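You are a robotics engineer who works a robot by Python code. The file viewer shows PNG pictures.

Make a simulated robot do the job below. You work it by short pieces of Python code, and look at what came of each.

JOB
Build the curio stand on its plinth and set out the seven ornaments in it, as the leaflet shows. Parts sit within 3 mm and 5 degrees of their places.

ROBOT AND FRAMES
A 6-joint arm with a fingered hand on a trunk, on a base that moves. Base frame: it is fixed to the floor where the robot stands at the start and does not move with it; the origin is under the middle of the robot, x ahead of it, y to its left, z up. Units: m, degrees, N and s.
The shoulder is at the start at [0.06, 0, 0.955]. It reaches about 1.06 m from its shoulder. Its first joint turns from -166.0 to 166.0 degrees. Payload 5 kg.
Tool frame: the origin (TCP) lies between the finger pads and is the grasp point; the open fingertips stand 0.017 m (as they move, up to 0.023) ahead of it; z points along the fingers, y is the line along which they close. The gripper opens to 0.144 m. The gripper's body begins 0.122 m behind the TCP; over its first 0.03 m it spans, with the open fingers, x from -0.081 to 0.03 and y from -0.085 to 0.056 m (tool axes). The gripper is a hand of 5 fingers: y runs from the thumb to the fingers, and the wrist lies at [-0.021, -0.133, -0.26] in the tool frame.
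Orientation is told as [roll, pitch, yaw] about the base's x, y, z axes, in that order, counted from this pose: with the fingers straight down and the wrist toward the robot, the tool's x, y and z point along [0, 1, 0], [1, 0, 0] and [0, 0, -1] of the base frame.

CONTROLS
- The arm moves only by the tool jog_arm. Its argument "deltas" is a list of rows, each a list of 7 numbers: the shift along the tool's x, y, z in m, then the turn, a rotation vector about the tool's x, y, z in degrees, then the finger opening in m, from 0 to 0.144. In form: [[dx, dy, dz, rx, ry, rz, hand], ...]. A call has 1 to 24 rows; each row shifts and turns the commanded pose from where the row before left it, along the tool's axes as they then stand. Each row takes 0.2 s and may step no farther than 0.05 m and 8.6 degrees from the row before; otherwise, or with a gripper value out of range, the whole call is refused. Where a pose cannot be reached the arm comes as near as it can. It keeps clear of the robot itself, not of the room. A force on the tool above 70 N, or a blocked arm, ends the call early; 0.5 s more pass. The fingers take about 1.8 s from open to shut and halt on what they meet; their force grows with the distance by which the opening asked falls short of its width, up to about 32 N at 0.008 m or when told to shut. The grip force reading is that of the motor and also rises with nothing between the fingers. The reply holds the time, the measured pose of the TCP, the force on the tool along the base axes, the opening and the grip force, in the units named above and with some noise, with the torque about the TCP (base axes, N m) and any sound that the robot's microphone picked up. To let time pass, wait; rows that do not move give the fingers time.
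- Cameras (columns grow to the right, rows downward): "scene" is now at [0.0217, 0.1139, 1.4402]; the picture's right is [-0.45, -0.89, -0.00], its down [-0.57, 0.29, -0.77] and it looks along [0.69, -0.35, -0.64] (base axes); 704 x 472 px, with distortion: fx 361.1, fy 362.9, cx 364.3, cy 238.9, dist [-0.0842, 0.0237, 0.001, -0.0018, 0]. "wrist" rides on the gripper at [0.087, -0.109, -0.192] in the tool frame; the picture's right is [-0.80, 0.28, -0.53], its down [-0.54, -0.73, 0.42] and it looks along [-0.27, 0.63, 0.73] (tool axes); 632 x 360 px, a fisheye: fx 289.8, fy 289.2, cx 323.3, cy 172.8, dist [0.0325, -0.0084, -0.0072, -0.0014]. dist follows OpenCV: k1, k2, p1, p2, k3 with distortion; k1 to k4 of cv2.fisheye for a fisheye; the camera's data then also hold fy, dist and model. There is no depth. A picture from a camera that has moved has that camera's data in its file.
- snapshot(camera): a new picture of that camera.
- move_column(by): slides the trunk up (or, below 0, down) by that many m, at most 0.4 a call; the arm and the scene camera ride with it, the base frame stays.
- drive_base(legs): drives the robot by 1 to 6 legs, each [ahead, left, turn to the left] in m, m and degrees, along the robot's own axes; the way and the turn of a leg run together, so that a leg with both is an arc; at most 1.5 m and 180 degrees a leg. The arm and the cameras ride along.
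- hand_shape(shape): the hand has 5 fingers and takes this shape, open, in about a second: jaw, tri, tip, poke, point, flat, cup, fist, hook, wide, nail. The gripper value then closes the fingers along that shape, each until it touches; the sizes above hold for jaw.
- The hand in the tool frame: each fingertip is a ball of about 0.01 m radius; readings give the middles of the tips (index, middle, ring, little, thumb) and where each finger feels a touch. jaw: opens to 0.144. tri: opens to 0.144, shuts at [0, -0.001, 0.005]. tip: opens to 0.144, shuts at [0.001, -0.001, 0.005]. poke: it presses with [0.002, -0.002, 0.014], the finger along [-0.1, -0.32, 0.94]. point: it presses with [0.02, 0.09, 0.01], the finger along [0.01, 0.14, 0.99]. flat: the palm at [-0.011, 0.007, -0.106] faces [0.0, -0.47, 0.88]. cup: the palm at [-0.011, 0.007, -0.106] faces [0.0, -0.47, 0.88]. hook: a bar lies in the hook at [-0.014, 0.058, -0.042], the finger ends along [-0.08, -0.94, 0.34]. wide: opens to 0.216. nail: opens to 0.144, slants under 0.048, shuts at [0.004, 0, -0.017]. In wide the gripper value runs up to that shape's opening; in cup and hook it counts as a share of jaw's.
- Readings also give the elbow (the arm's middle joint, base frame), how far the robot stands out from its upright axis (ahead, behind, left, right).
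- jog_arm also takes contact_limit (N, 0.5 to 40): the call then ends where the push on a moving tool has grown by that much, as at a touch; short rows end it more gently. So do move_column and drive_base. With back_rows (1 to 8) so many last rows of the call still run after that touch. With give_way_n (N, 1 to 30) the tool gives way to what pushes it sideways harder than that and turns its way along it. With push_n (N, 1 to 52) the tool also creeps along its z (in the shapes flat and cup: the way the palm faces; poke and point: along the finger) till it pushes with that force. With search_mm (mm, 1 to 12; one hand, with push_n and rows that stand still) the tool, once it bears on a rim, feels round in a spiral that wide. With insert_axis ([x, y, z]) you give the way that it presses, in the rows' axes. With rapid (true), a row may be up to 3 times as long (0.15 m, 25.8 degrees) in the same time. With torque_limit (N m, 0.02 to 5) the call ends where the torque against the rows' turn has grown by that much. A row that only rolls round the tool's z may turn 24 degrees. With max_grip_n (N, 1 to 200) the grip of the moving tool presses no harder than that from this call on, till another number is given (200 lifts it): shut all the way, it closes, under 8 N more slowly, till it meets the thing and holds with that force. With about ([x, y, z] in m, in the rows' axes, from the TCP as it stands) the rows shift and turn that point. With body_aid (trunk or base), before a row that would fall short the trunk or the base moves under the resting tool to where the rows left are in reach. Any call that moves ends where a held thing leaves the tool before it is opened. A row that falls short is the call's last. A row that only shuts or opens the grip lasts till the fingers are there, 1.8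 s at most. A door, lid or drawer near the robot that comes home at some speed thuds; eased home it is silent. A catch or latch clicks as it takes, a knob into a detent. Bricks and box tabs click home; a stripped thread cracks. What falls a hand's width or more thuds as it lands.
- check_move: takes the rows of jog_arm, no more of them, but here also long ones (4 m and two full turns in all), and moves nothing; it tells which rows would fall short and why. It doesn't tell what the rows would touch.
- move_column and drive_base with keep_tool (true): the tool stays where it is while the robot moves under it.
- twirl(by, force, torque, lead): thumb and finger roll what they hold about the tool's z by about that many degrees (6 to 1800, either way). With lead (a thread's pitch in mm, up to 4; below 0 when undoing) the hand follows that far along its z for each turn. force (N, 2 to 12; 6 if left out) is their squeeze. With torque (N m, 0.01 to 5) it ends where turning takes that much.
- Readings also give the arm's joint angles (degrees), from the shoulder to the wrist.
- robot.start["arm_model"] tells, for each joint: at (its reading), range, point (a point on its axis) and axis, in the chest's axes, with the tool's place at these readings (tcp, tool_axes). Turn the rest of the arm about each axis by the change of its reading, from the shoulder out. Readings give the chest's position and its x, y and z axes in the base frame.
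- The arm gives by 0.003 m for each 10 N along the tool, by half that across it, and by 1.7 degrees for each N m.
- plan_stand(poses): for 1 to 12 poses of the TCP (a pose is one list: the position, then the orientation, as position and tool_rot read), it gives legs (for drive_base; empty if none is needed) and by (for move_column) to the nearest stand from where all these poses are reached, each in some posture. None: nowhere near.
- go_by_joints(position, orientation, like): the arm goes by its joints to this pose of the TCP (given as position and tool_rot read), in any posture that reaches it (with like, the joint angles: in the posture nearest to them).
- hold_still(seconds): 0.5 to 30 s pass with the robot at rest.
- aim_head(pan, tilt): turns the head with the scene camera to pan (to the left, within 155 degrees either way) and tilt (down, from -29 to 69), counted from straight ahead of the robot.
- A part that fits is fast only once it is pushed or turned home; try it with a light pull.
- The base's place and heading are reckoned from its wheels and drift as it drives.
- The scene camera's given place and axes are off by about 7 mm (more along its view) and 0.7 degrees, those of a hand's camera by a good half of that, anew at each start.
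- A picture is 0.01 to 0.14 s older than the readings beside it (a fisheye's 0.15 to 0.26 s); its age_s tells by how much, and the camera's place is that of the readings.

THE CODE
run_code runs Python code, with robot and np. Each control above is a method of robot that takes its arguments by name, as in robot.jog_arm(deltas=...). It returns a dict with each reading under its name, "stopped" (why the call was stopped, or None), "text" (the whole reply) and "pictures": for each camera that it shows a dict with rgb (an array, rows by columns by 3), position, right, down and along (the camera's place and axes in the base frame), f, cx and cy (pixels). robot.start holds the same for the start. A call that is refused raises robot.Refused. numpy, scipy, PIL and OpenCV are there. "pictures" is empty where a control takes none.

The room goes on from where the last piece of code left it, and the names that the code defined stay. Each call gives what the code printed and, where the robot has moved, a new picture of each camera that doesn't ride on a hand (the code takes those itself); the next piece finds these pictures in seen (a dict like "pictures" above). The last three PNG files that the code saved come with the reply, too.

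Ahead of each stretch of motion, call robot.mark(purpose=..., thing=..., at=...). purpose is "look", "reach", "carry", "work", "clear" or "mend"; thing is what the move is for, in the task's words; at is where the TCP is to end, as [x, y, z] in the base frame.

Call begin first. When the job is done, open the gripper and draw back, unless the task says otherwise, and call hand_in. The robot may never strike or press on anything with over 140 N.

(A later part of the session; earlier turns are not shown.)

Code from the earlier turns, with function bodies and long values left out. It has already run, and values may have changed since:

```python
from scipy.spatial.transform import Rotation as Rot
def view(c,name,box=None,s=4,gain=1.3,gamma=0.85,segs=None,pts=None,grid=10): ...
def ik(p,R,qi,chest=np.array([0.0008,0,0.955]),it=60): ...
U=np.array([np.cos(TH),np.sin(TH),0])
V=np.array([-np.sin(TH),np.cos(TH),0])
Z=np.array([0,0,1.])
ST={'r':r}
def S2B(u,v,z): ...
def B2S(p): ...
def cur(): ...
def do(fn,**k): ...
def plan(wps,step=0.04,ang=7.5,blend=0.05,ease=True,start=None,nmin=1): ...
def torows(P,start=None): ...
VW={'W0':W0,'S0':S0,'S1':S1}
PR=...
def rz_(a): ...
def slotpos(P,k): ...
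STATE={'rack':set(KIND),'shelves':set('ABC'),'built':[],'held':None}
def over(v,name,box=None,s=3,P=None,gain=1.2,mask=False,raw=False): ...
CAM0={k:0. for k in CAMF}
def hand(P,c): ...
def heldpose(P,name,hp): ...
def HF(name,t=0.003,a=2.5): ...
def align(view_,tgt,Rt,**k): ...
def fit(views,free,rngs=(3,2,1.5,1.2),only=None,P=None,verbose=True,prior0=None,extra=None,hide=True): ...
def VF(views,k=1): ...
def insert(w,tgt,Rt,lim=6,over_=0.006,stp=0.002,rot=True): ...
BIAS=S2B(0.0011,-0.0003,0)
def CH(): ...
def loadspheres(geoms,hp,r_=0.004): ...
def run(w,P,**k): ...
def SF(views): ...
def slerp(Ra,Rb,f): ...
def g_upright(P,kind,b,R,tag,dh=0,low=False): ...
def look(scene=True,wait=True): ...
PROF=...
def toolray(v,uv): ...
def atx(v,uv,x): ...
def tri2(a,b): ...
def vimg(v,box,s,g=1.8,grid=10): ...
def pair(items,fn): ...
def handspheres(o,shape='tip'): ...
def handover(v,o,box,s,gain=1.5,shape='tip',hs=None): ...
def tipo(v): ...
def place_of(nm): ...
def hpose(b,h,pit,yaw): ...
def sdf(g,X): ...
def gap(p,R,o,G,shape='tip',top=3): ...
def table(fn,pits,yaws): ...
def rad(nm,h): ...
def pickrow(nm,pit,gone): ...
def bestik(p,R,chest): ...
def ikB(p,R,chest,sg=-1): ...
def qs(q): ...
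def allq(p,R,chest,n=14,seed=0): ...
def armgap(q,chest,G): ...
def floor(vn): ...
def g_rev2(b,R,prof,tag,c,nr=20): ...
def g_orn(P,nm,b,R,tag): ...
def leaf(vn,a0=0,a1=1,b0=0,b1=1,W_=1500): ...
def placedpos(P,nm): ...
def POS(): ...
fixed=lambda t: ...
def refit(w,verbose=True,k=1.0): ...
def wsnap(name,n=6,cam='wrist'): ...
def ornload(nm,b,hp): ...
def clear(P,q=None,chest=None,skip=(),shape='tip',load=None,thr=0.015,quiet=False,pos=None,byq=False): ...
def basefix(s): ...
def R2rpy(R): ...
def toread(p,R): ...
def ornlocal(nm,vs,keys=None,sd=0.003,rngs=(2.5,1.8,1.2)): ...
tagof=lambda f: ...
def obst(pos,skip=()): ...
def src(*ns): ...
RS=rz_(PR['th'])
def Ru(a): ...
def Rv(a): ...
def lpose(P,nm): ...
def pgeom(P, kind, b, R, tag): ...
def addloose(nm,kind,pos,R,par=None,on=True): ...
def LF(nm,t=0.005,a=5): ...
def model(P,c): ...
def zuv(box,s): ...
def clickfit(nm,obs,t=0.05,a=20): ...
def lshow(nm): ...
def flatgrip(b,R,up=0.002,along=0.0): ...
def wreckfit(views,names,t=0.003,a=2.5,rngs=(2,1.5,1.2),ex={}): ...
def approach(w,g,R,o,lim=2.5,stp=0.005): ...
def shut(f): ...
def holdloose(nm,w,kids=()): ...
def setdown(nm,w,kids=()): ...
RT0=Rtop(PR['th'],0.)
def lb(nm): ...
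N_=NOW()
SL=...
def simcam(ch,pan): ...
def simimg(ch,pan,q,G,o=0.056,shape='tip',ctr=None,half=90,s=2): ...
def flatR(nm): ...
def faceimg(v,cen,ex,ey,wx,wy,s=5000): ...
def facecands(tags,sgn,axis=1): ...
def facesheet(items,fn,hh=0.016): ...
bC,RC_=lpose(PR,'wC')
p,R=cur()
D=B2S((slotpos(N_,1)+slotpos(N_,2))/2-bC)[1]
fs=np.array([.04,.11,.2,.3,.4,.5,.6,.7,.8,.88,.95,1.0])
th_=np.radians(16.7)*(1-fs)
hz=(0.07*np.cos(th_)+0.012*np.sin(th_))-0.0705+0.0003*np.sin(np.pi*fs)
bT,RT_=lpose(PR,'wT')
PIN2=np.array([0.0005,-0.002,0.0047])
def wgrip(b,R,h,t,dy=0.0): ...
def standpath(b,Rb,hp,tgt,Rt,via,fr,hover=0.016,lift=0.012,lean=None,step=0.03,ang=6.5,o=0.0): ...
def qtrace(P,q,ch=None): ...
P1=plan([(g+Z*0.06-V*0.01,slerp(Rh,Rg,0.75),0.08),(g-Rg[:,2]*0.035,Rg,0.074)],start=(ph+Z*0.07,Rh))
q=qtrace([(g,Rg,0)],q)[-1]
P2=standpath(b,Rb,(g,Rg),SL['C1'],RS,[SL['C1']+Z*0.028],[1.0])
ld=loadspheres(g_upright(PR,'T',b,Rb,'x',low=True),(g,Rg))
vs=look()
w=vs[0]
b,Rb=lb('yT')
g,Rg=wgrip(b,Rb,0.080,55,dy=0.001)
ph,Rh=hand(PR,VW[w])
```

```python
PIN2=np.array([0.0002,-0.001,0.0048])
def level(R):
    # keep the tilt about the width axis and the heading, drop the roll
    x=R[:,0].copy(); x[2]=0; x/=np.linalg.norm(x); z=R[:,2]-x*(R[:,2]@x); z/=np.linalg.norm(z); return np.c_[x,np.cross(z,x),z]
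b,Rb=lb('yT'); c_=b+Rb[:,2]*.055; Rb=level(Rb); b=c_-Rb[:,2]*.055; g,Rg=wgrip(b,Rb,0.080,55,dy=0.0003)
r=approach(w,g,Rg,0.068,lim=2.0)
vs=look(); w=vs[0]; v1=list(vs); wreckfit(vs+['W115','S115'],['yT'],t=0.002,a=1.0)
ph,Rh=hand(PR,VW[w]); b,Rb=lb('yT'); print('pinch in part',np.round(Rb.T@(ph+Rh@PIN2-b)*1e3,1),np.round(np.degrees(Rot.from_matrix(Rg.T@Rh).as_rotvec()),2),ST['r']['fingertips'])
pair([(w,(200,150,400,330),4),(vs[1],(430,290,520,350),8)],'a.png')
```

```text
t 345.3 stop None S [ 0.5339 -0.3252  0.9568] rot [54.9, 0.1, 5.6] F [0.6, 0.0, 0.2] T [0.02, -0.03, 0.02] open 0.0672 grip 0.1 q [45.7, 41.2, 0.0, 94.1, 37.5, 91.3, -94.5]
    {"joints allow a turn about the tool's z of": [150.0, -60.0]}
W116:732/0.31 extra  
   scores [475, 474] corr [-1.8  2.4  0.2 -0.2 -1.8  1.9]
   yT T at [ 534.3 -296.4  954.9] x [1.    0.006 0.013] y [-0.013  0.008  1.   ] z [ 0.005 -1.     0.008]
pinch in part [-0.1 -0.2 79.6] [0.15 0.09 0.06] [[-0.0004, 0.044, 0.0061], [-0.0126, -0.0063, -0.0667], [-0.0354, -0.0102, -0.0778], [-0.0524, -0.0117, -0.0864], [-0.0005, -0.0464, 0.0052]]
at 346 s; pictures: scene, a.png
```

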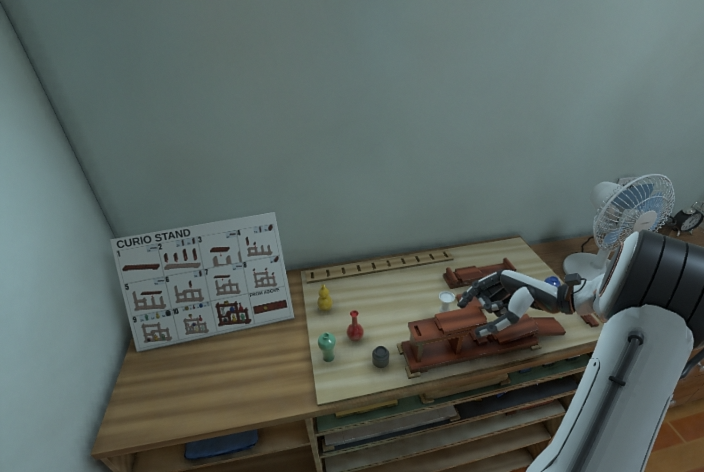

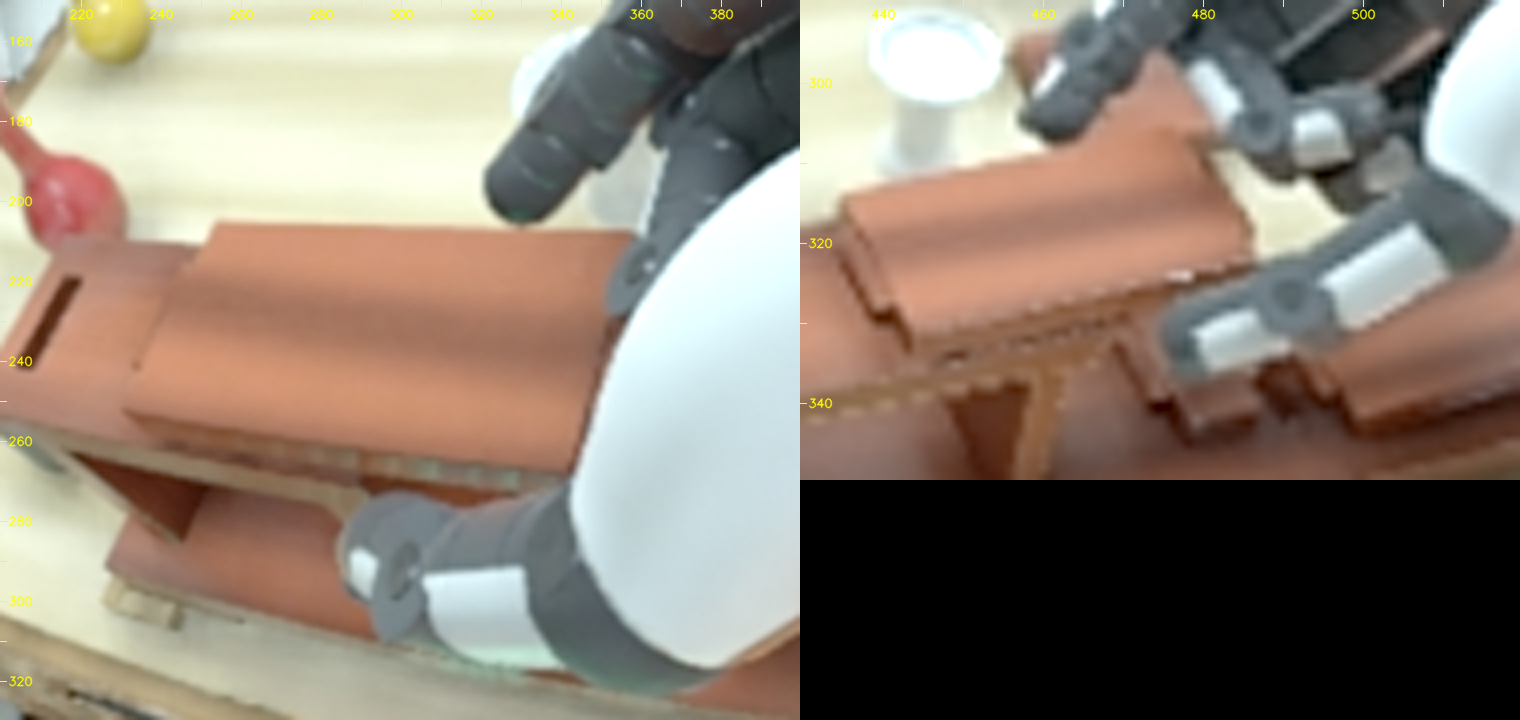

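```python
r=shut(20); hn=holdloose('yT',w)
p,R=cur(); r=do(robot.jog_arm,deltas=torows([(p+Z*d,R,0.) for d in (0.002,0.006,0.011,0.015)]))
vs=look(); w=vs[0]
def heldfit(vs,hn,t=0.002,a=2.5,rngs=(3,2,1.5,1.2),prior=None):
    F={**HF(hn,t,a),**VF([v for v in vs if v[0]=='W']),**SF([v for v in vs if v[0]=='S'])}
    fit(vs,F,rngs=rngs,prior0={**CAM0,**(prior or {})},only=lambda t:t not in PROF)
heldfit(vs,hn)
ph,Rh=hand(PR,VW[w]); b,Rb=heldpose(PR,hn,(ph,Rh)); print('pinch in part',np.round(Rb.T@(ph+Rh@PIN2-b)*1e3,1),ST['r']['mean force'])
over(w,'a.png',(170,150,400,330),5,gain=1.3); over(vs[1],'b.png',(410,280,520,360),10,gain=1.6)
```

```text
t 347.5 stop None S [ 0.5339 -0.3254  0.9569] rot [54.9, 0.1, 5.6] F [-0.2, 0.3, -0.4] T [0.04, 0.0, 0.01] open 0.0505 grip 20.5 q [45.7, 41.2, 0.0, 94.1, 37.5, 91.3, -94.5]
    {'mean force': [0.19, 0.1, 0.1], 'touch': [[0.0002, 0.0276, 0.0044], None, None, None, [-0.0006, -0.0288, 0.0045]], "joints allow a turn about the tool's z of": [150.0, -60.0]}
   tips [[-0.0003, 0.0347, 0.0048], [-0.0129, -0.0062, -0.0772], [-0.0348, -0.0097, -0.088], [-0.052, -0.0101, -0.0966], [-0.0006, -0.0364, 0.004]] [('touch', [[0.0002, 0.0276, 0.0044], None, None, None, [-0.0006, -0.0288, 0.0045]])]
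t 348.7 stop None S [ 0.5334 -0.3234  0.9724] rot [54.9, 0.1, 5.6] F [0.0, -0.3, -0.8] T [-0.04, -0.02, -0.02] open 0.0507 grip 19.7 q [45.8, 39.7, 0.0, 94.3, 36.9, 92.1, -93.5]
    {'touch': [[-0.0005, 0.0285, 0.0049], None, None, None, [-0.0007, -0.0277, 0.0028]], "joints allow a turn about the tool's z of": [150.0, -60.0]}
W117:576/0.28 extra  
   scores [381, 382] corr [-4.3  3.  -0.6 -1.2 -1.3  1.6]
W117:697/0.27 S117:712/0.30 extra  g4x -0.8±0.4, g4y 1.0±0.6, g4z 0.6±0.3, g4u_a -2.49±0.32, g4v_a -0.27±0.32, g4z_a -0.46±0.52
pinch in part [ 0.6 -0.9 78.9] [-0.05, 0.01, -1.02]
at 349 s; pictures: scene, a.png, b.png
```

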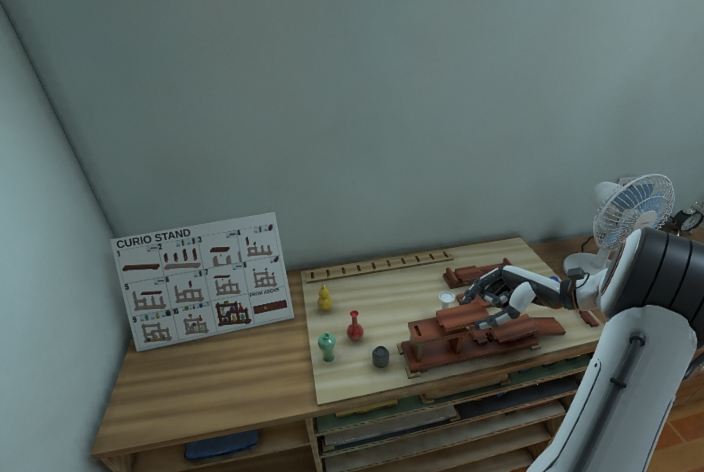

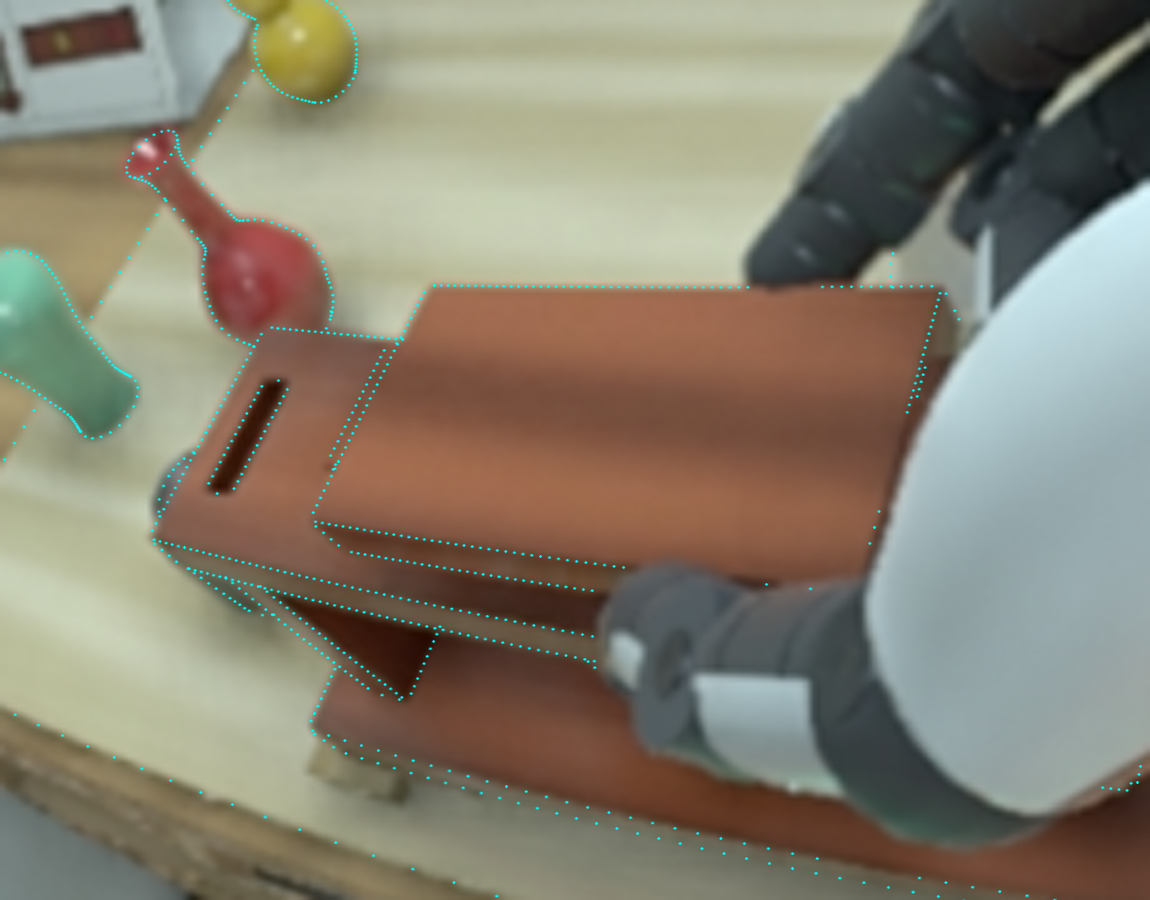

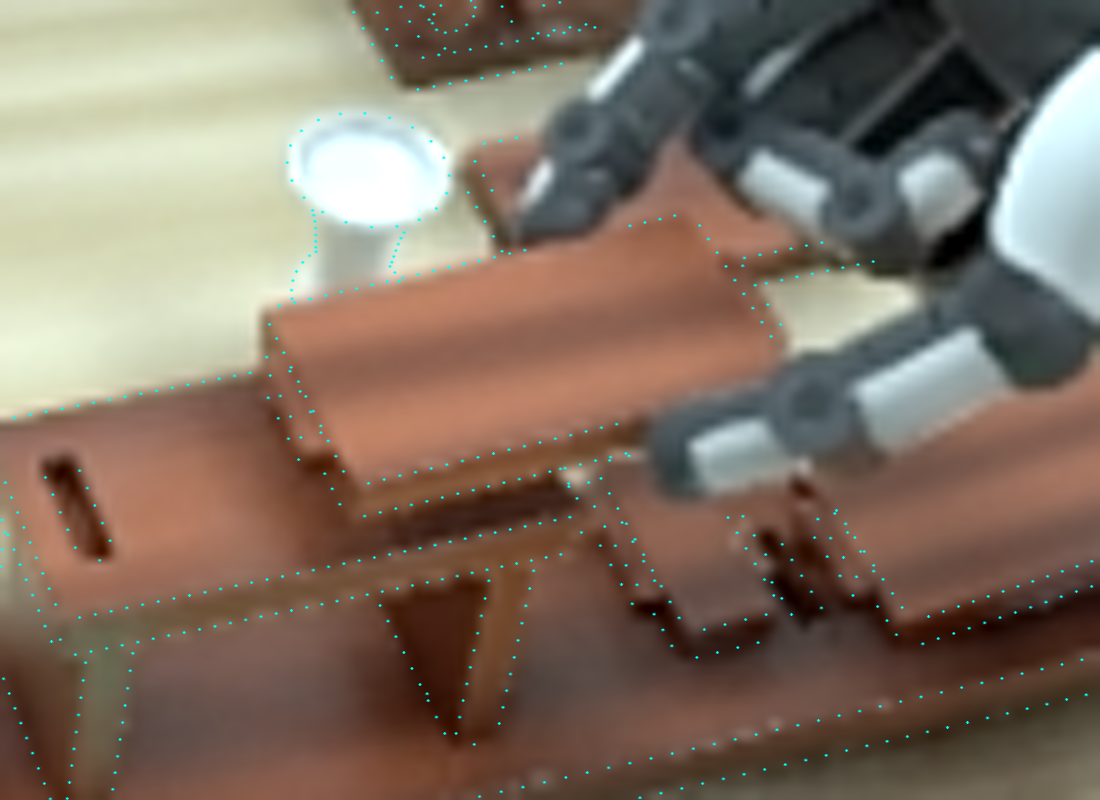

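```python
def slotof(nm,y):
    b,R=lpose(PR,nm); return b+R[:,1]*y
tgt=slotof('yC',0.05); print(B2S(tgt))
P2=standpath(b,Rb,(ph,Rh),tgt,RS,[tgt+Z*0.028],[1.0],lift=0.004)
ld=loadspheres(ST['geom'](PR,b,Rb),(ph,Rh))
q,best,em=clear([(p,R,0.052) for p,R,o in P2],shape='tip',load=ld,thr=0.02)
assert min(v[0] for v in best.values())>0.006 and em<1e-3
robot.mark(purpose='mend',thing='tall upright into the short shelf',at=[float(x) for x in P2[-1][0]-Z*0.016])
run(w,P2)
vs=look(); w=vs[0]
over(w,'a.png',None,2,gain=1.4); view(VW[w],'b.png',(170,130,400,330),5,1.4)
```

```text
[ 0.5324 -0.1885  0.9483]
n 17 ik err 0.0000 q end [-11  -6   0 128 -71  40  30] q4 93..128 q5 -70..37 q6 27..92 q7 -93..30 max step 21 | load/yC 9@16, thumb/yC 17@0, load/y1t 18@16, index/yC 19@0
t 354.1 stop None S [ 0.5314 -0.1874  1.0479] rot [-32.0, 0.1, 5.0] F [0.1, 0.0, -0.8] T [0.04, 0.01, -0.03] open 0.0503 grip 20.3 q [-10.4, -6.4, 0.0, 129.1, -70.6, 38.8, 30.2]
    {'touch': [[-0.0005, 0.028, 0.0051], None, None, None, [-0.0003, -0.0283, 0.003]], "joints allow a turn about the tool's z of": [200.0, -10.0]}
W118:700/0.37 extra  
   scores [405, 405] corr [ 1.2  2.  -0.7  1.  -1.3 -0.8]
at 355 s; pictures: scene, a.png, b.png
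```

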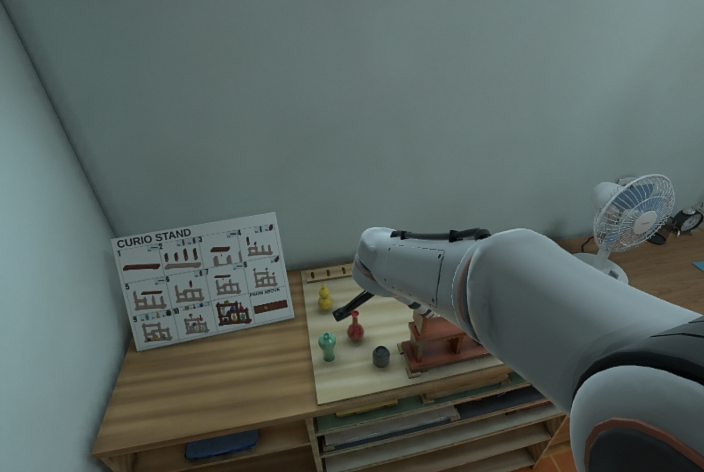

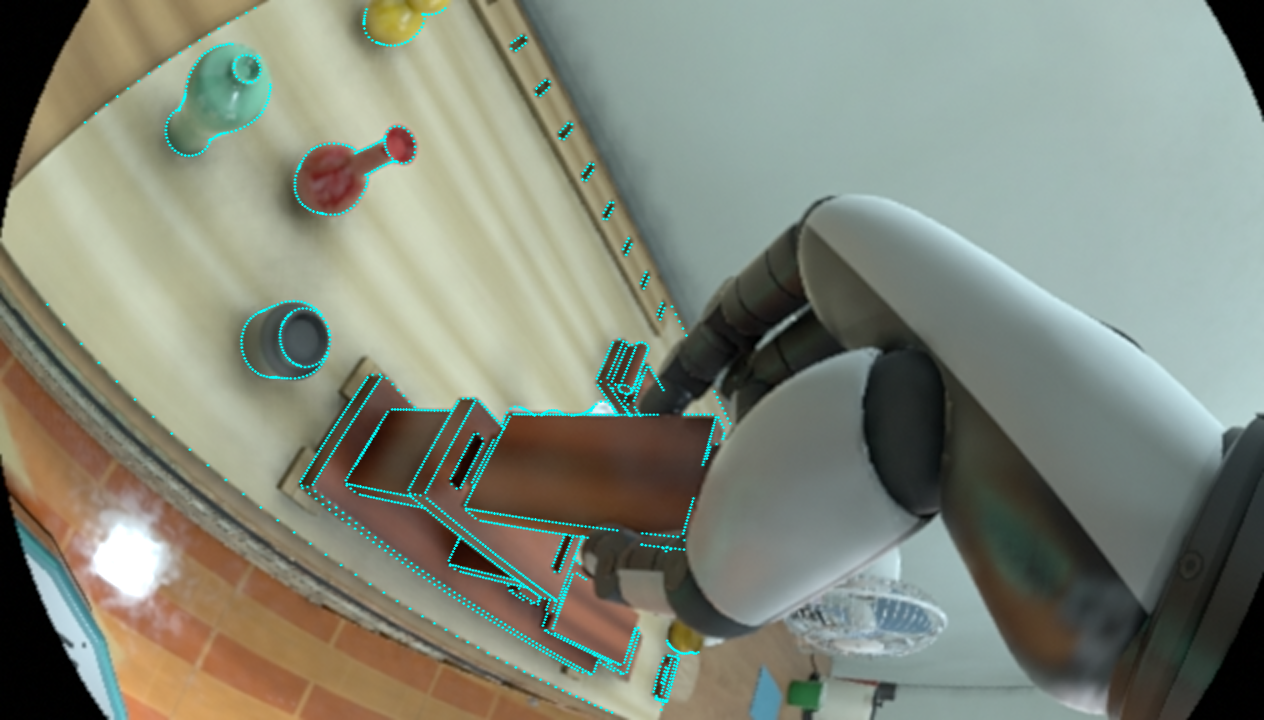

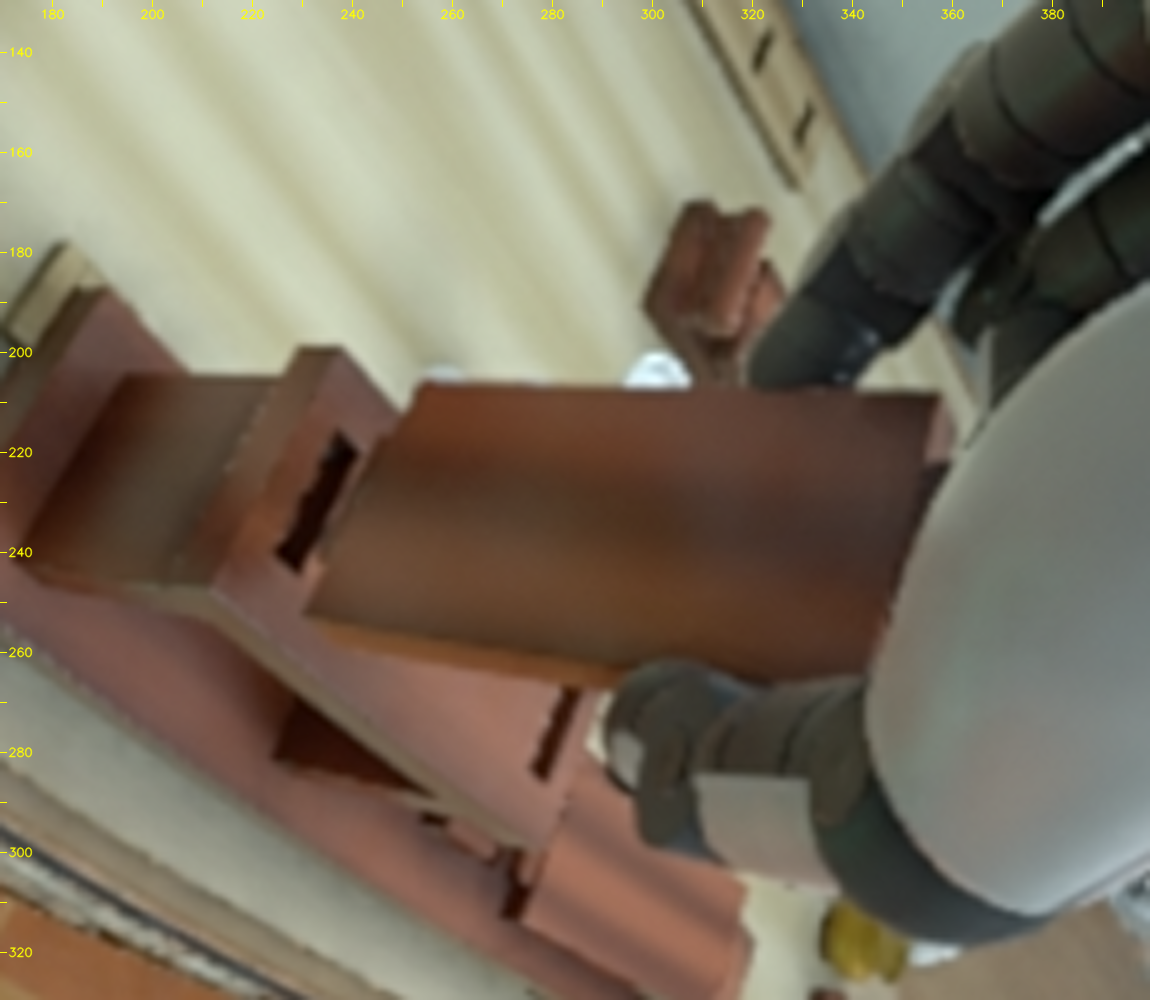

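```python
def hmeasure(vs,tgtf,t=0.0007,a=(2.0,0.6,0.6),ex={},rngs=(2.5,1.8,1.2),Rt=None):
    hn=STATE['hname']; F={hn+'x':t,hn+'y':t,hn+'z':t,hn+'u_a':a[0],hn+'v_a':a[1],hn+'z_a':a[2],**VF([v for v in vs if v[0]=='W']),**SF([v for v in vs if v[0]=='S']),**ex}
    fit(vs,F,rngs=rngs,prior0=CAM0,only=lambda t:t not in PROF)
    w=[v for v in vs if v[0]=='W'][-1]; ks,C=ST['cov']
    def f(P):
        b,Rb=heldpose(P,hn,hand(P,VW[w])); return B2S(b-tgtf(P))
    f0=f(PR); J=np.array([(f({**PR,k:PR[k]+1e-5})-f0)/1e-5 for k in ks]).T; b,Rb=heldpose(PR,hn,hand(PR,VW[w]))
    print('  foot - slot mm',np.round(f0*1e3,2),'±',np.round(np.sqrt(np.diag(J@C@J.T))*1e3,2),'deg',np.round(B2S(np.degrees(Rot.from_matrix(Rb@(RS if Rt is None else Rt).T).as_rotvec())),2)); return f0
def slotf(nm,y):
    def f(P): b,R=lpose(P,nm); return b+R[:,1]*y
    return f
tf=slotf('yC',0.05); EX={'yClu':0.0004,'yClv':0.0005,'yClz':0.0003,'yCrz_a':0.2}
sv_=dict(PR)
hmeasure([w],tf,ex=EX); PR.update(sv_)
hmeasure(vs,tf,ex=EX)
over(w,'a.png',(200,180,370,300),7,gain=1.5); over(vs[1],'b.png',(390,295,500,385),10,gain=1.6,mask=True)
print(BIAS)
```

```text
W118:842/0.37 extra  g4x -0.7±0.3, g4y 0.7±0.5, g4z 0.2±0.3, g4u_a -0.81±0.28, g4v_a 0.07±0.24, g4z_a -0.61±0.43, yClu 532.4±0.2, yClv -238.4±0.3, yClz 948.2±0.2, yCrz_a 0.10±0.15
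  foot - slot mm [-1.07  0.69 18.15] ± [0.37 0.46 0.41] deg [ 1.87 -0.02  0.19]
W118:841/0.36 S118:300/0.21 extra  g4x -0.8±0.3, g4y 0.8±0.4, g4z 0.2±0.3, g4u_a -0.86±0.27, g4v_a 0.02±0.24, g4z_a -0.76±0.37, yClu 532.3±0.2, yClv -238.4±0.2, yClz 948.2±0.2, yCrz_a 0.08±0.14
  foot - slot mm [-1.06  0.72 18.14] ± [0.35 0.37 0.37] deg [ 1.82 -0.07  0.04]
[ 0.0011 -0.0002  0.    ]
at 355 s; pictures: a.png, b.png
```

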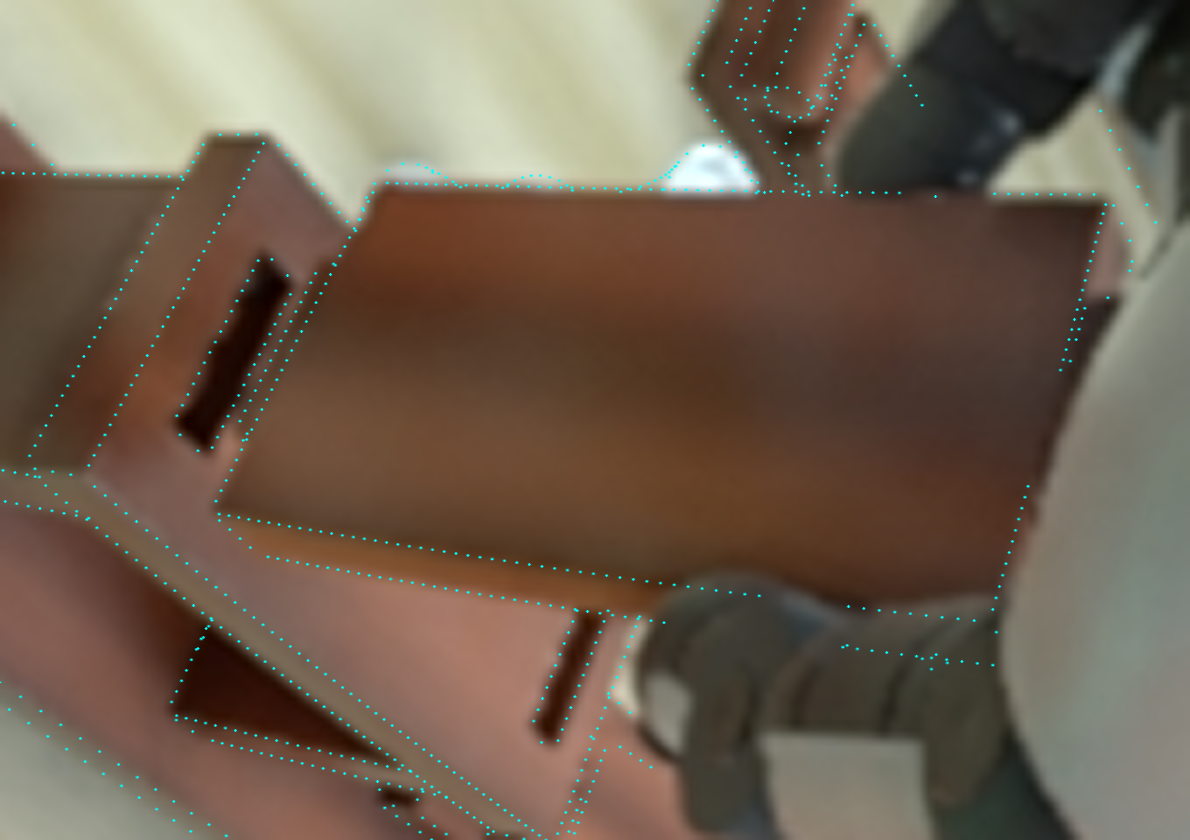

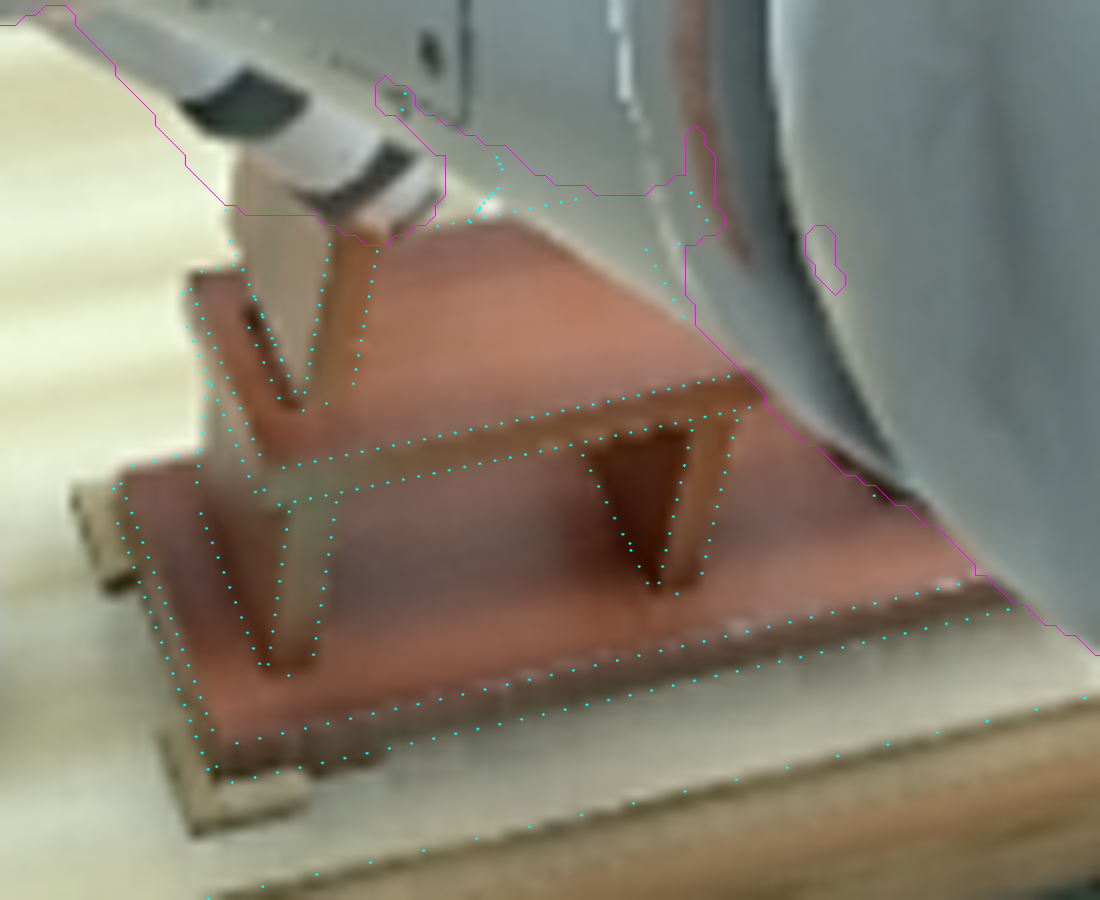

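```python
def Rslot(nm):
    R=lpose(PR,nm)[1]; return rz_(np.degrees(np.arctan2(R[1,0],R[0,0])))
align(w,tf(PR)+Z*0.0088,Rslot('yC'),nmin=3)
v1=list(vs); vs=look(); w=vs[0]
hmeasure(v1+vs,tf,a=(0.6,0.4,0.4),ex=EX)
over(w,'a.png',(200,180,370,300),7,gain=1.5)
```

```text
t 355.6 stop None S [ 0.5336 -0.1852  1.0391] rot [-33.7, 0.2, 5.0] F [-0.4, 0.2, -0.9] T [0.01, 0.0, 0.03] open 0.0503 grip 20.1 q [-11.7, -5.0, 0.0, 129.7, -75.4, 39.9, 34.6]
    {'touch': [[0.0, 0.0278, 0.005], None, None, None, [-0.0002, -0.0281, 0.0041]], "joints allow a turn about the tool's z of": [200.0, -10.0]}
    err mm [1.  0.2 0.6] deg [ 0.12  0.03 -0.04]
W119:694/0.34 extra  
   scores [402, 402] corr [ 1.2  0.3 -1.   0.6  0.7 -1.5]
W118:844/0.37 S118:300/0.21 W119:825/0.35 S119:278/0.21 extra  g4x -0.4±0.2, g4y 0.4±0.4, g4z 0.0±0.2, g4u_a -0.59±0.20, g4v_a 0.26±0.16, g4z_a -0.97±0.27, yClu 532.3±0.2, yClv -238.3±0.2, yClz 948.2±0.2, yCrz_a 0.10±0.11
  foot - slot mm [0.69 0.   8.94] ± [0.27 0.32 0.31] deg [ 0.46  0.13 -0.15]
at 356 s; pictures: scene, a.png
```

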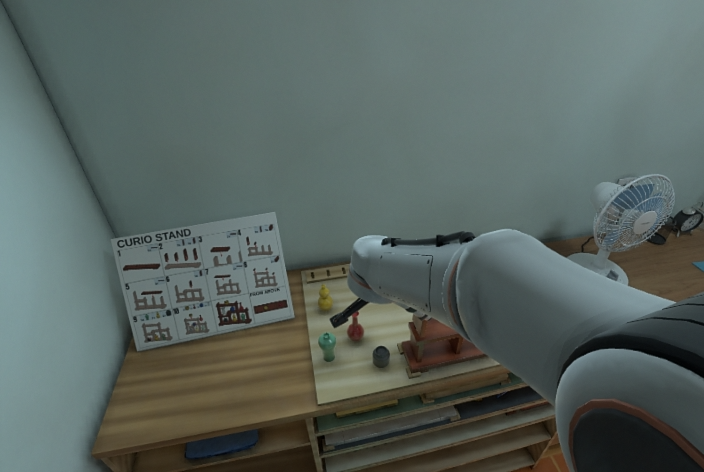

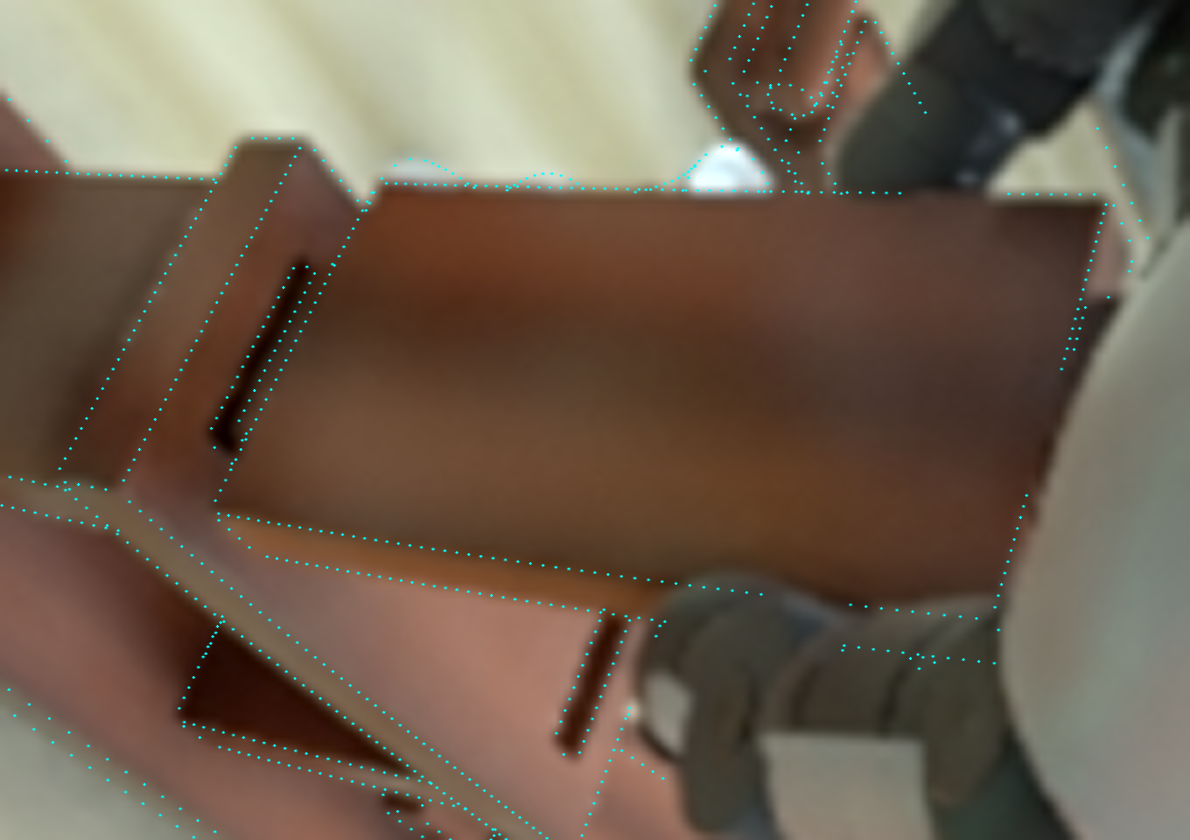

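```python
r=insert(w,tf(PR)+U*0.0002,RS,lim=3,over_=0.003,rot=False)
v1=list(vs); vs=look(); w=vs[0]
hmeasure(vs,tf,a=(1.0,0.5,0.5),t=0.0005,ex=EX); print(ST['r']['mean force'])
over(w,'a.png',(200,180,370,300),7,gain=1.5); view(VW[vs[1]],'b.png',(390,295,500,385),10,1.6)
```

```text
t 358.0 stop stopped in row 7: the force on the tool changed by as much as was asked; the commanded pose now lies on the row's line, as far along as the tool got S [ 0.5323 -0.1843  1.0303] rot [-33.7, 0.1, 5.0] F [0.9, 0.4, 0.6] T [-0.03, -0.08, -0.01] open 0.0497 grip 19.6 q [-11.7, -4.5, 0.0, 130.5, -77.1, 39.2, 37.0]
    {'touch': [[0.0009, 0.0285, 0.0064], None, None, None, [0.0003, -0.0278, 0.0044]], "joints allow a turn about the tool's z of": [200.0, -10.0], 'stopped in row 7': "the force on the tool changed by as much as was asked; the commanded pose now lies on the row's line, as far along as the tool got"}
    moved [-1.2  1.  -8.6] to go was 8.9
W120:679/0.33 extra  
   scores [381, 381] corr [ 1.3  2.8  0.6  1.1 -0.3 -0.4]
W120:814/0.33 S120:257/0.20 extra  g4x -0.3±0.2, g4y 0.4±0.4, g4z -0.2±0.2, g4u_a -0.65±0.32, g4v_a 0.52±0.22, g4z_a -0.56±0.39, yClu 532.2±0.2, yClv -238.3±0.3, yClz 948.3±0.2, yCrz_a 0.06±0.14
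  foot - slot mm [-0.43 -0.05  1.14] ± [0.38 0.52 0.34] deg [0.4  0.27 0.25]
[0.15, 0.25, 1.05]
at 359 s; pictures: scene, a.png, b.png
```

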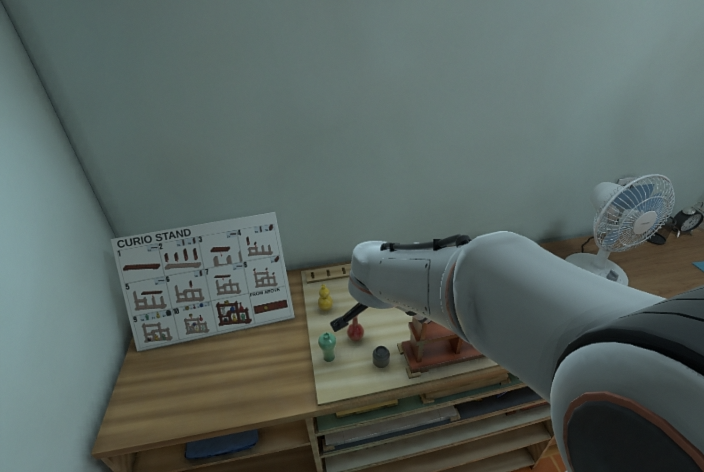

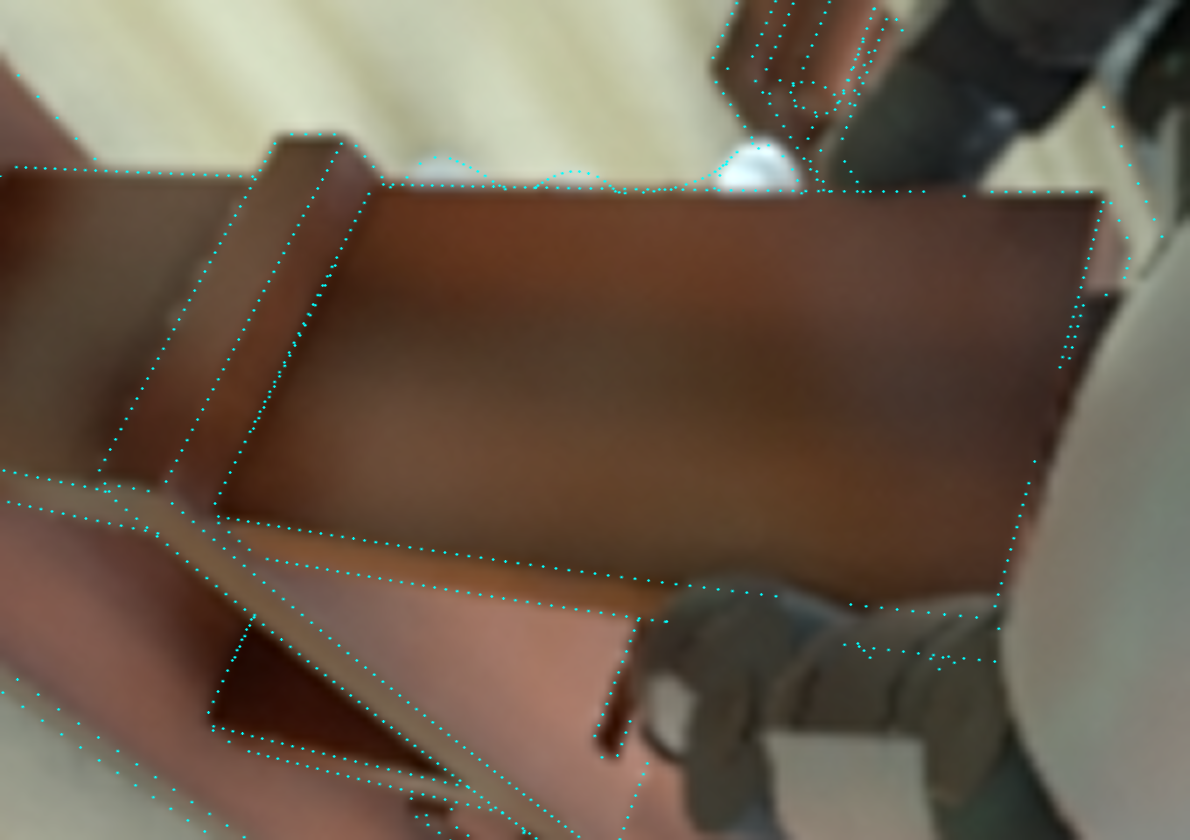

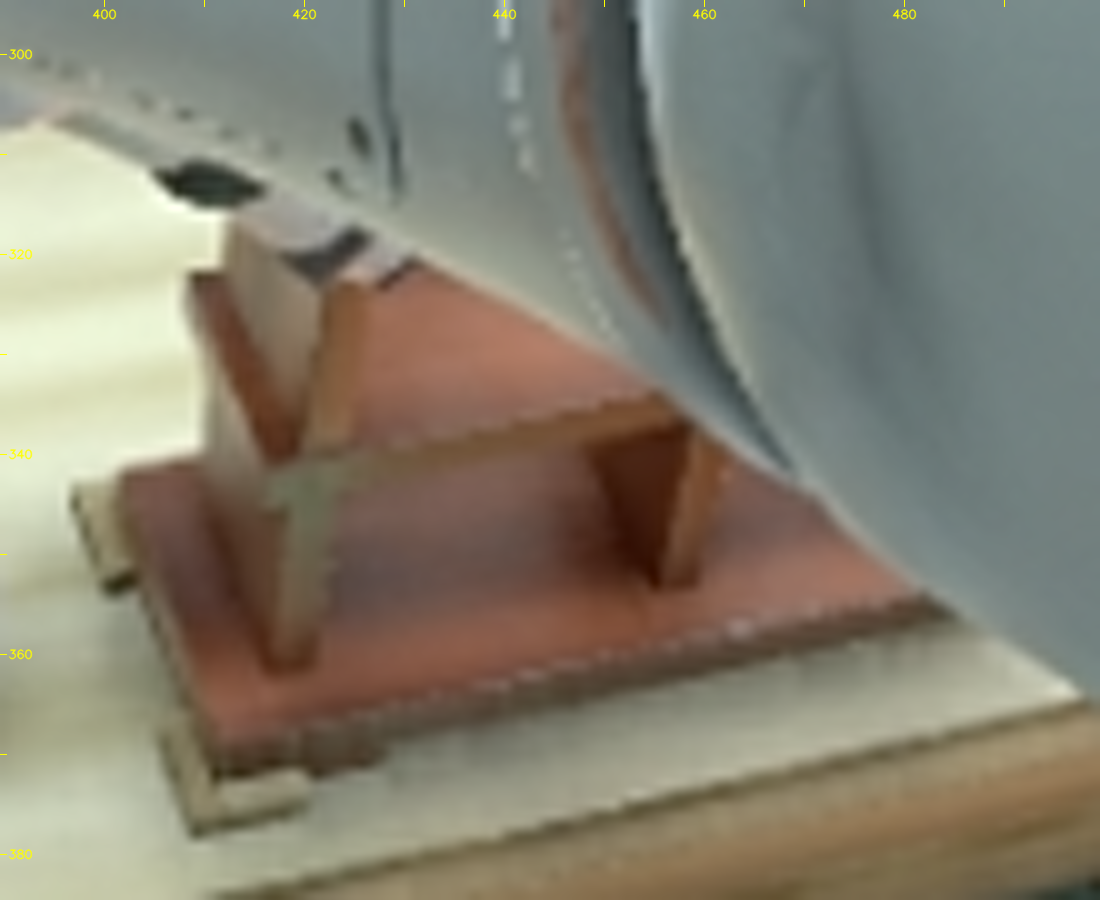

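```python
def stood(nm,kind,slot):
    addloose(nm,kind,B2S(slot+Z*(PR['h'+kind]/2 if kind!='K' else 0)),RS); STATE['held']=None
stood('yU','T',tf(PR))
b,Rb=lb('wS'); c_=b+Rb[:,2]*.013; c_[2]=0.8641+0.006; Rb=rz_(np.degrees(np.arctan2(Rb[1,0],Rb[0,0]))-PR['th'])@Ru(90)@RS; b=c_-Rb[:,2]*.013
for t in (-10,-16,-22):
    g,Rg=wgrip(b,Rb,0.012,t,dy=0.006); print(t,gap(g,Rg,0.068,obst(POS()),'tip',6))
    p1,R1=wgrip(slotof('yC',-0.05)+Z*0.026,Ru(180)@RS,0.012,t,dy=0.006); print('   ',gap(p1,R1,0.068,obst(POS(),('wS','wSt','wSb')),'tip',5))
g,Rg=wgrip(b,Rb,0.012,-16,dy=0.006); ph,Rh=hand(PR,VW[w]); ST['o']=0.074
P=plan([(ph-Rh[:,2]*0.085,Rh,0.074),(S2B(0.54,-0.30,1.115),slerp(Rh,Rg,0.8),0.072),(g+Z*0.10-V*0.0,Rg,0.07),(g+Z*0.035,Rg,0.07)],start=(ph,Rh),blend=0.04)
q,best,em=clear(P,shape='tip',thr=0.025); print(np.round(qtrace(P,ST['r']['joint angles'])).astype(int))
```

```text
-10 [(np.float64(-1.0), 'thumbtip', 'plinth'), (np.float64(6.9), 'thumbtip', 'wS'), (np.float64(19.2), 'index', 'gu'), (np.float64(22.4), 'thumbtip', 'wSb'), (np.float64(23.0), 'thumbtip', 'wSt'), (np.float64(23.7), 'thumbtip', 'table')]
    [(np.float64(10.0), 'thumbtip', 'yC'), (np.float64(19.7), 'little', 'x3'), (np.float64(21.0), 'thumbtip', 'y2'), (np.float64(23.8), 'little', 'x3b'), (np.float64(27.6), 'thumbtip', 'y2t')]
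-16 [(np.float64(-1.3), 'thumbtip', 'plinth'), (np.float64(6.9), 'thumbtip', 'wS'), (np.float64(15.7), 'index', 'gu'), (np.float64(16.4), 'thumb', 'yC'), (np.float64(22.4), 'thumbtip', 'wSb'), (np.float64(23.0), 'thumbtip', 'wSt')]
    [(np.float64(10.0), 'thumbtip', 'yC'), (np.float64(20.7), 'thumbtip', 'y2'), (np.float64(27.6), 'thumbtip', 'y2t'), (np.float64(28.8), 'little', 'x3'), (np.float64(30.9), 'little', 'x3b')]
-22 [(np.float64(-1.5), 'thumbtip', 'plinth'), (np.float64(6.9), 'thumb', 'yC'), (np.float64(6.9), 'thumbtip', 'wS'), (np.float64(13.0), 'index', 'gu'), (np.float64(21.9), 'thumb', 'y2'), (np.float64(22.3), 'thumbtip', 'wSb')]
    [(np.float64(10.1), 'thumbtip', 'yC'), (np.float64(20.5), 'thumbtip', 'y2'), (np.float64(27.7), 'thumbtip', 'y2t'), (np.float64(36.9), 'little', 'x3'), (np.float64(38.5), 'little', 'x3b')]
n 12 ik err 0.0000 q end [ 24  14   0 123  60   7 -96] q4 118..128 q5 -74..60 q6 7..47 q7 -96..32 max step 19 | thumb/yU 10@0, index/yU 11@0
[[-13  -6   0 129 -74  42  33]
 [-16  -8   0 126 -70  47  26]
 [-11 -10   0 124 -61  45  16]
 [ -3 -11   0 123 -49  39   6]
 [  5 -10   0 121 -34  35  -9]
 [ 12  -8   0 119 -19  32 -25]
 [ 17  -4   0 119  -8  28 -35]
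 [ 20  -1   0 120  -1  23 -41]
 [ 22   3   0 121  10  19 -50]
 [ 24   8   0 122  23  14 -62]
 [ 24  12   0 123  43   9 -79]
 [ 24  14   0 123  60   7 -96]]
at 359 s; pictures: none, as the robot has not moved
```

```python
STATE_loose_bak=set(STATE['loose'])
jobs=[('wS','C2r',0.012,-16),('x3','p3',0.085,55),('w4','p4',0.085,22),('wK4','B4',0.014,35),('pM','B3',0.05,38)]
for base in ((-0.014,-0.10,1.0),(-0.014,-0.10,0.955),(-0.014,-0.25,0.955),(-0.014,-0.25,1.03),(-0.04,-0.32,0.955)):
    ch=np.array(base); print('base',base)
    for nm,sl,h,t in jobs:
        p0,R0_=wgrip(*lb(nm),h,t)
        if sl=='C2r': p1,R1=wgrip(SL['C2']+Z*0.026,Ru(180)@RS,h,t)
        else: p1,R1=wgrip(SL[sl],RS,h,t)
        q,e=ik(p0,R0_,[35,35,0,90,20,60,-80],ch,100); qa=q.copy(); em=e; qq=[q]
        for f in np.linspace(0,1,16)[1:]:
            q,e=ik(p0+(p1-p0)*f+Z*0.06*np.sin(np.pi*f),slerp(R0_,R1,f),q,ch,60); em=max(em,e); qq.append(q)
        print('  %-4s %-3s'%(nm,sl),np.round(qa).astype(int),np.round(q).astype(int),'err %.3f'%em,'step',int(np.abs(np.diff(qq,axis=0)).max()),'min q6',int(np.abs(np.array(qq)[:,5]).min()))
```

```text
base (-0.014, -0.1, 1.0)
  wS   C2r [ 23   5   0 123  22  13 -61] [ 46  37   0  95  36 111 -89] err 0.000 step 9 min q6 13
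  x3   p3  [ 53  56   0  57  20 110 -92] [ 17  -3   0 124 -50  18   0] err 0.000 step 29 min q6 18
  w4   p4  [ 55  75   0  22  11 118 -92] [  17    8    0  130 -143   44   60] err 0.000 step 65 min q6 10
  wK4  B4  [ 59  74   0  21  11 109 -87] [  21    0    0  122 -103   22   36] err 0.070 step 39 min q6 14
  pM   B3  [ 37  75   0  21  23  93 -64] [  9  -9   0 123 -82  34  15] err 0.042 step 20 min q6 29
base (-0.014, -0.1, 0.955)
  wS   C2r [ 23   1   0 120  11  21 -53] [ 46  33   0  94  35 113 -86] err 0.000 step 9 min q6 20
  x3   p3  [ 53  54   0  55  18 113 -90] [ 17  -6   0 120 -39  24 -15] err 0.000 step 20 min q6 24
  w4   p4  [ 55  77   0  12   8 126 -90] [   4  118    0    2 -138  148 -172] err 0.860 step 64 min q6 125
  wK4  B4  [ 59  70   0  22  10 111 -86] [ 21  -3   0 119 -84  22  15] err 0.073 step 28 min q6 19
  pM   B3  [ 37  72   0  21  22  95 -63] [  9 -11   0 119 -72  37   2] err 0.046 step 16 min q6 35
base (-0.014, -0.25, 0.955)
  wS   C2r [  2  -4   0 126 -34  22   4] [ 33  20   0 114  51  98 -83] err 0.000 step 21 min q6 22
  x3   p3  [ 45  34   0  89  32  94 -88] [ -5  -8   0 123 -63  41  13] err 0.000 step 15 min q6 37
  w4   p4  [ 48  42   0  76  26  93 -91] [  -5    0    0  131 -118   58   38] err 0.000 step 23 min q6 28
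  wK4  B4  [ 53  56   0  48  16  99 -85] [  0  -8   0 123 -89  44  18] err 0.000 step 17 min q6 32
  pM   B3  [ 27  60   0  42  30  81 -59] [-14 -10   0 118 -83  60  10] err 0.000 step 11 min q6 48
base (-0.014, -0.25, 1.03)
  wS   C2r [  2   3   0 130 -61  12  37] [ 33  29   0 115  53  96 -92] err 0.000 step 45 min q6 12
  x3   p3  [ 45  40   0  90  35  89 -93] [ -5  -3   0 129 -77  34  34] err 0.000 step 20 min q6 25
  w4   p4  [ 48  47   0  77  30  87 -95] [  -5   10    0  133 -128   62   51] err 0.000 step 33 min q6 17
  wK4  B4  [ 53  60   0  52  20  92 -88] [   0   -2    0  129 -103   43   37] err 0.000 step 24 min q6 22
  pM   B3  [ 27  64   0  46  34  76 -64] [-14  -5   0 125 -90  56  25] err 0.000 step 13 min q6 36
base (-0.04, -0.32, 0.955)
  wS   C2r [ -7   1   0 121 -47  28  21] [ 24  19   0 116  61  89 -80] err 0.000 step 18 min q6 28
  x3   p3  [ 38  30   0  95  39  86 -85] [-14  -2   0 117 -68  49  19] err 0.000 step 12 min q6 41
  w4   p4  [ 42  37   0  84  32  85 -88] [ -15    6    0  124 -113   66   32] err 0.000 step 18 min q6 33
  wK4  B4  [ 48  47   0  63  23  89 -82] [-10  -3   0 118 -90  55  18] err 0.000 step 14 min q6 38
  pM   B3  [ 21  58   0  45  32  75 -54] [-22  -2   0 110 -85  69  11] err 0.000 step 10 min q6 51
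at 359 s; pictures: none, as the robot has not moved
```

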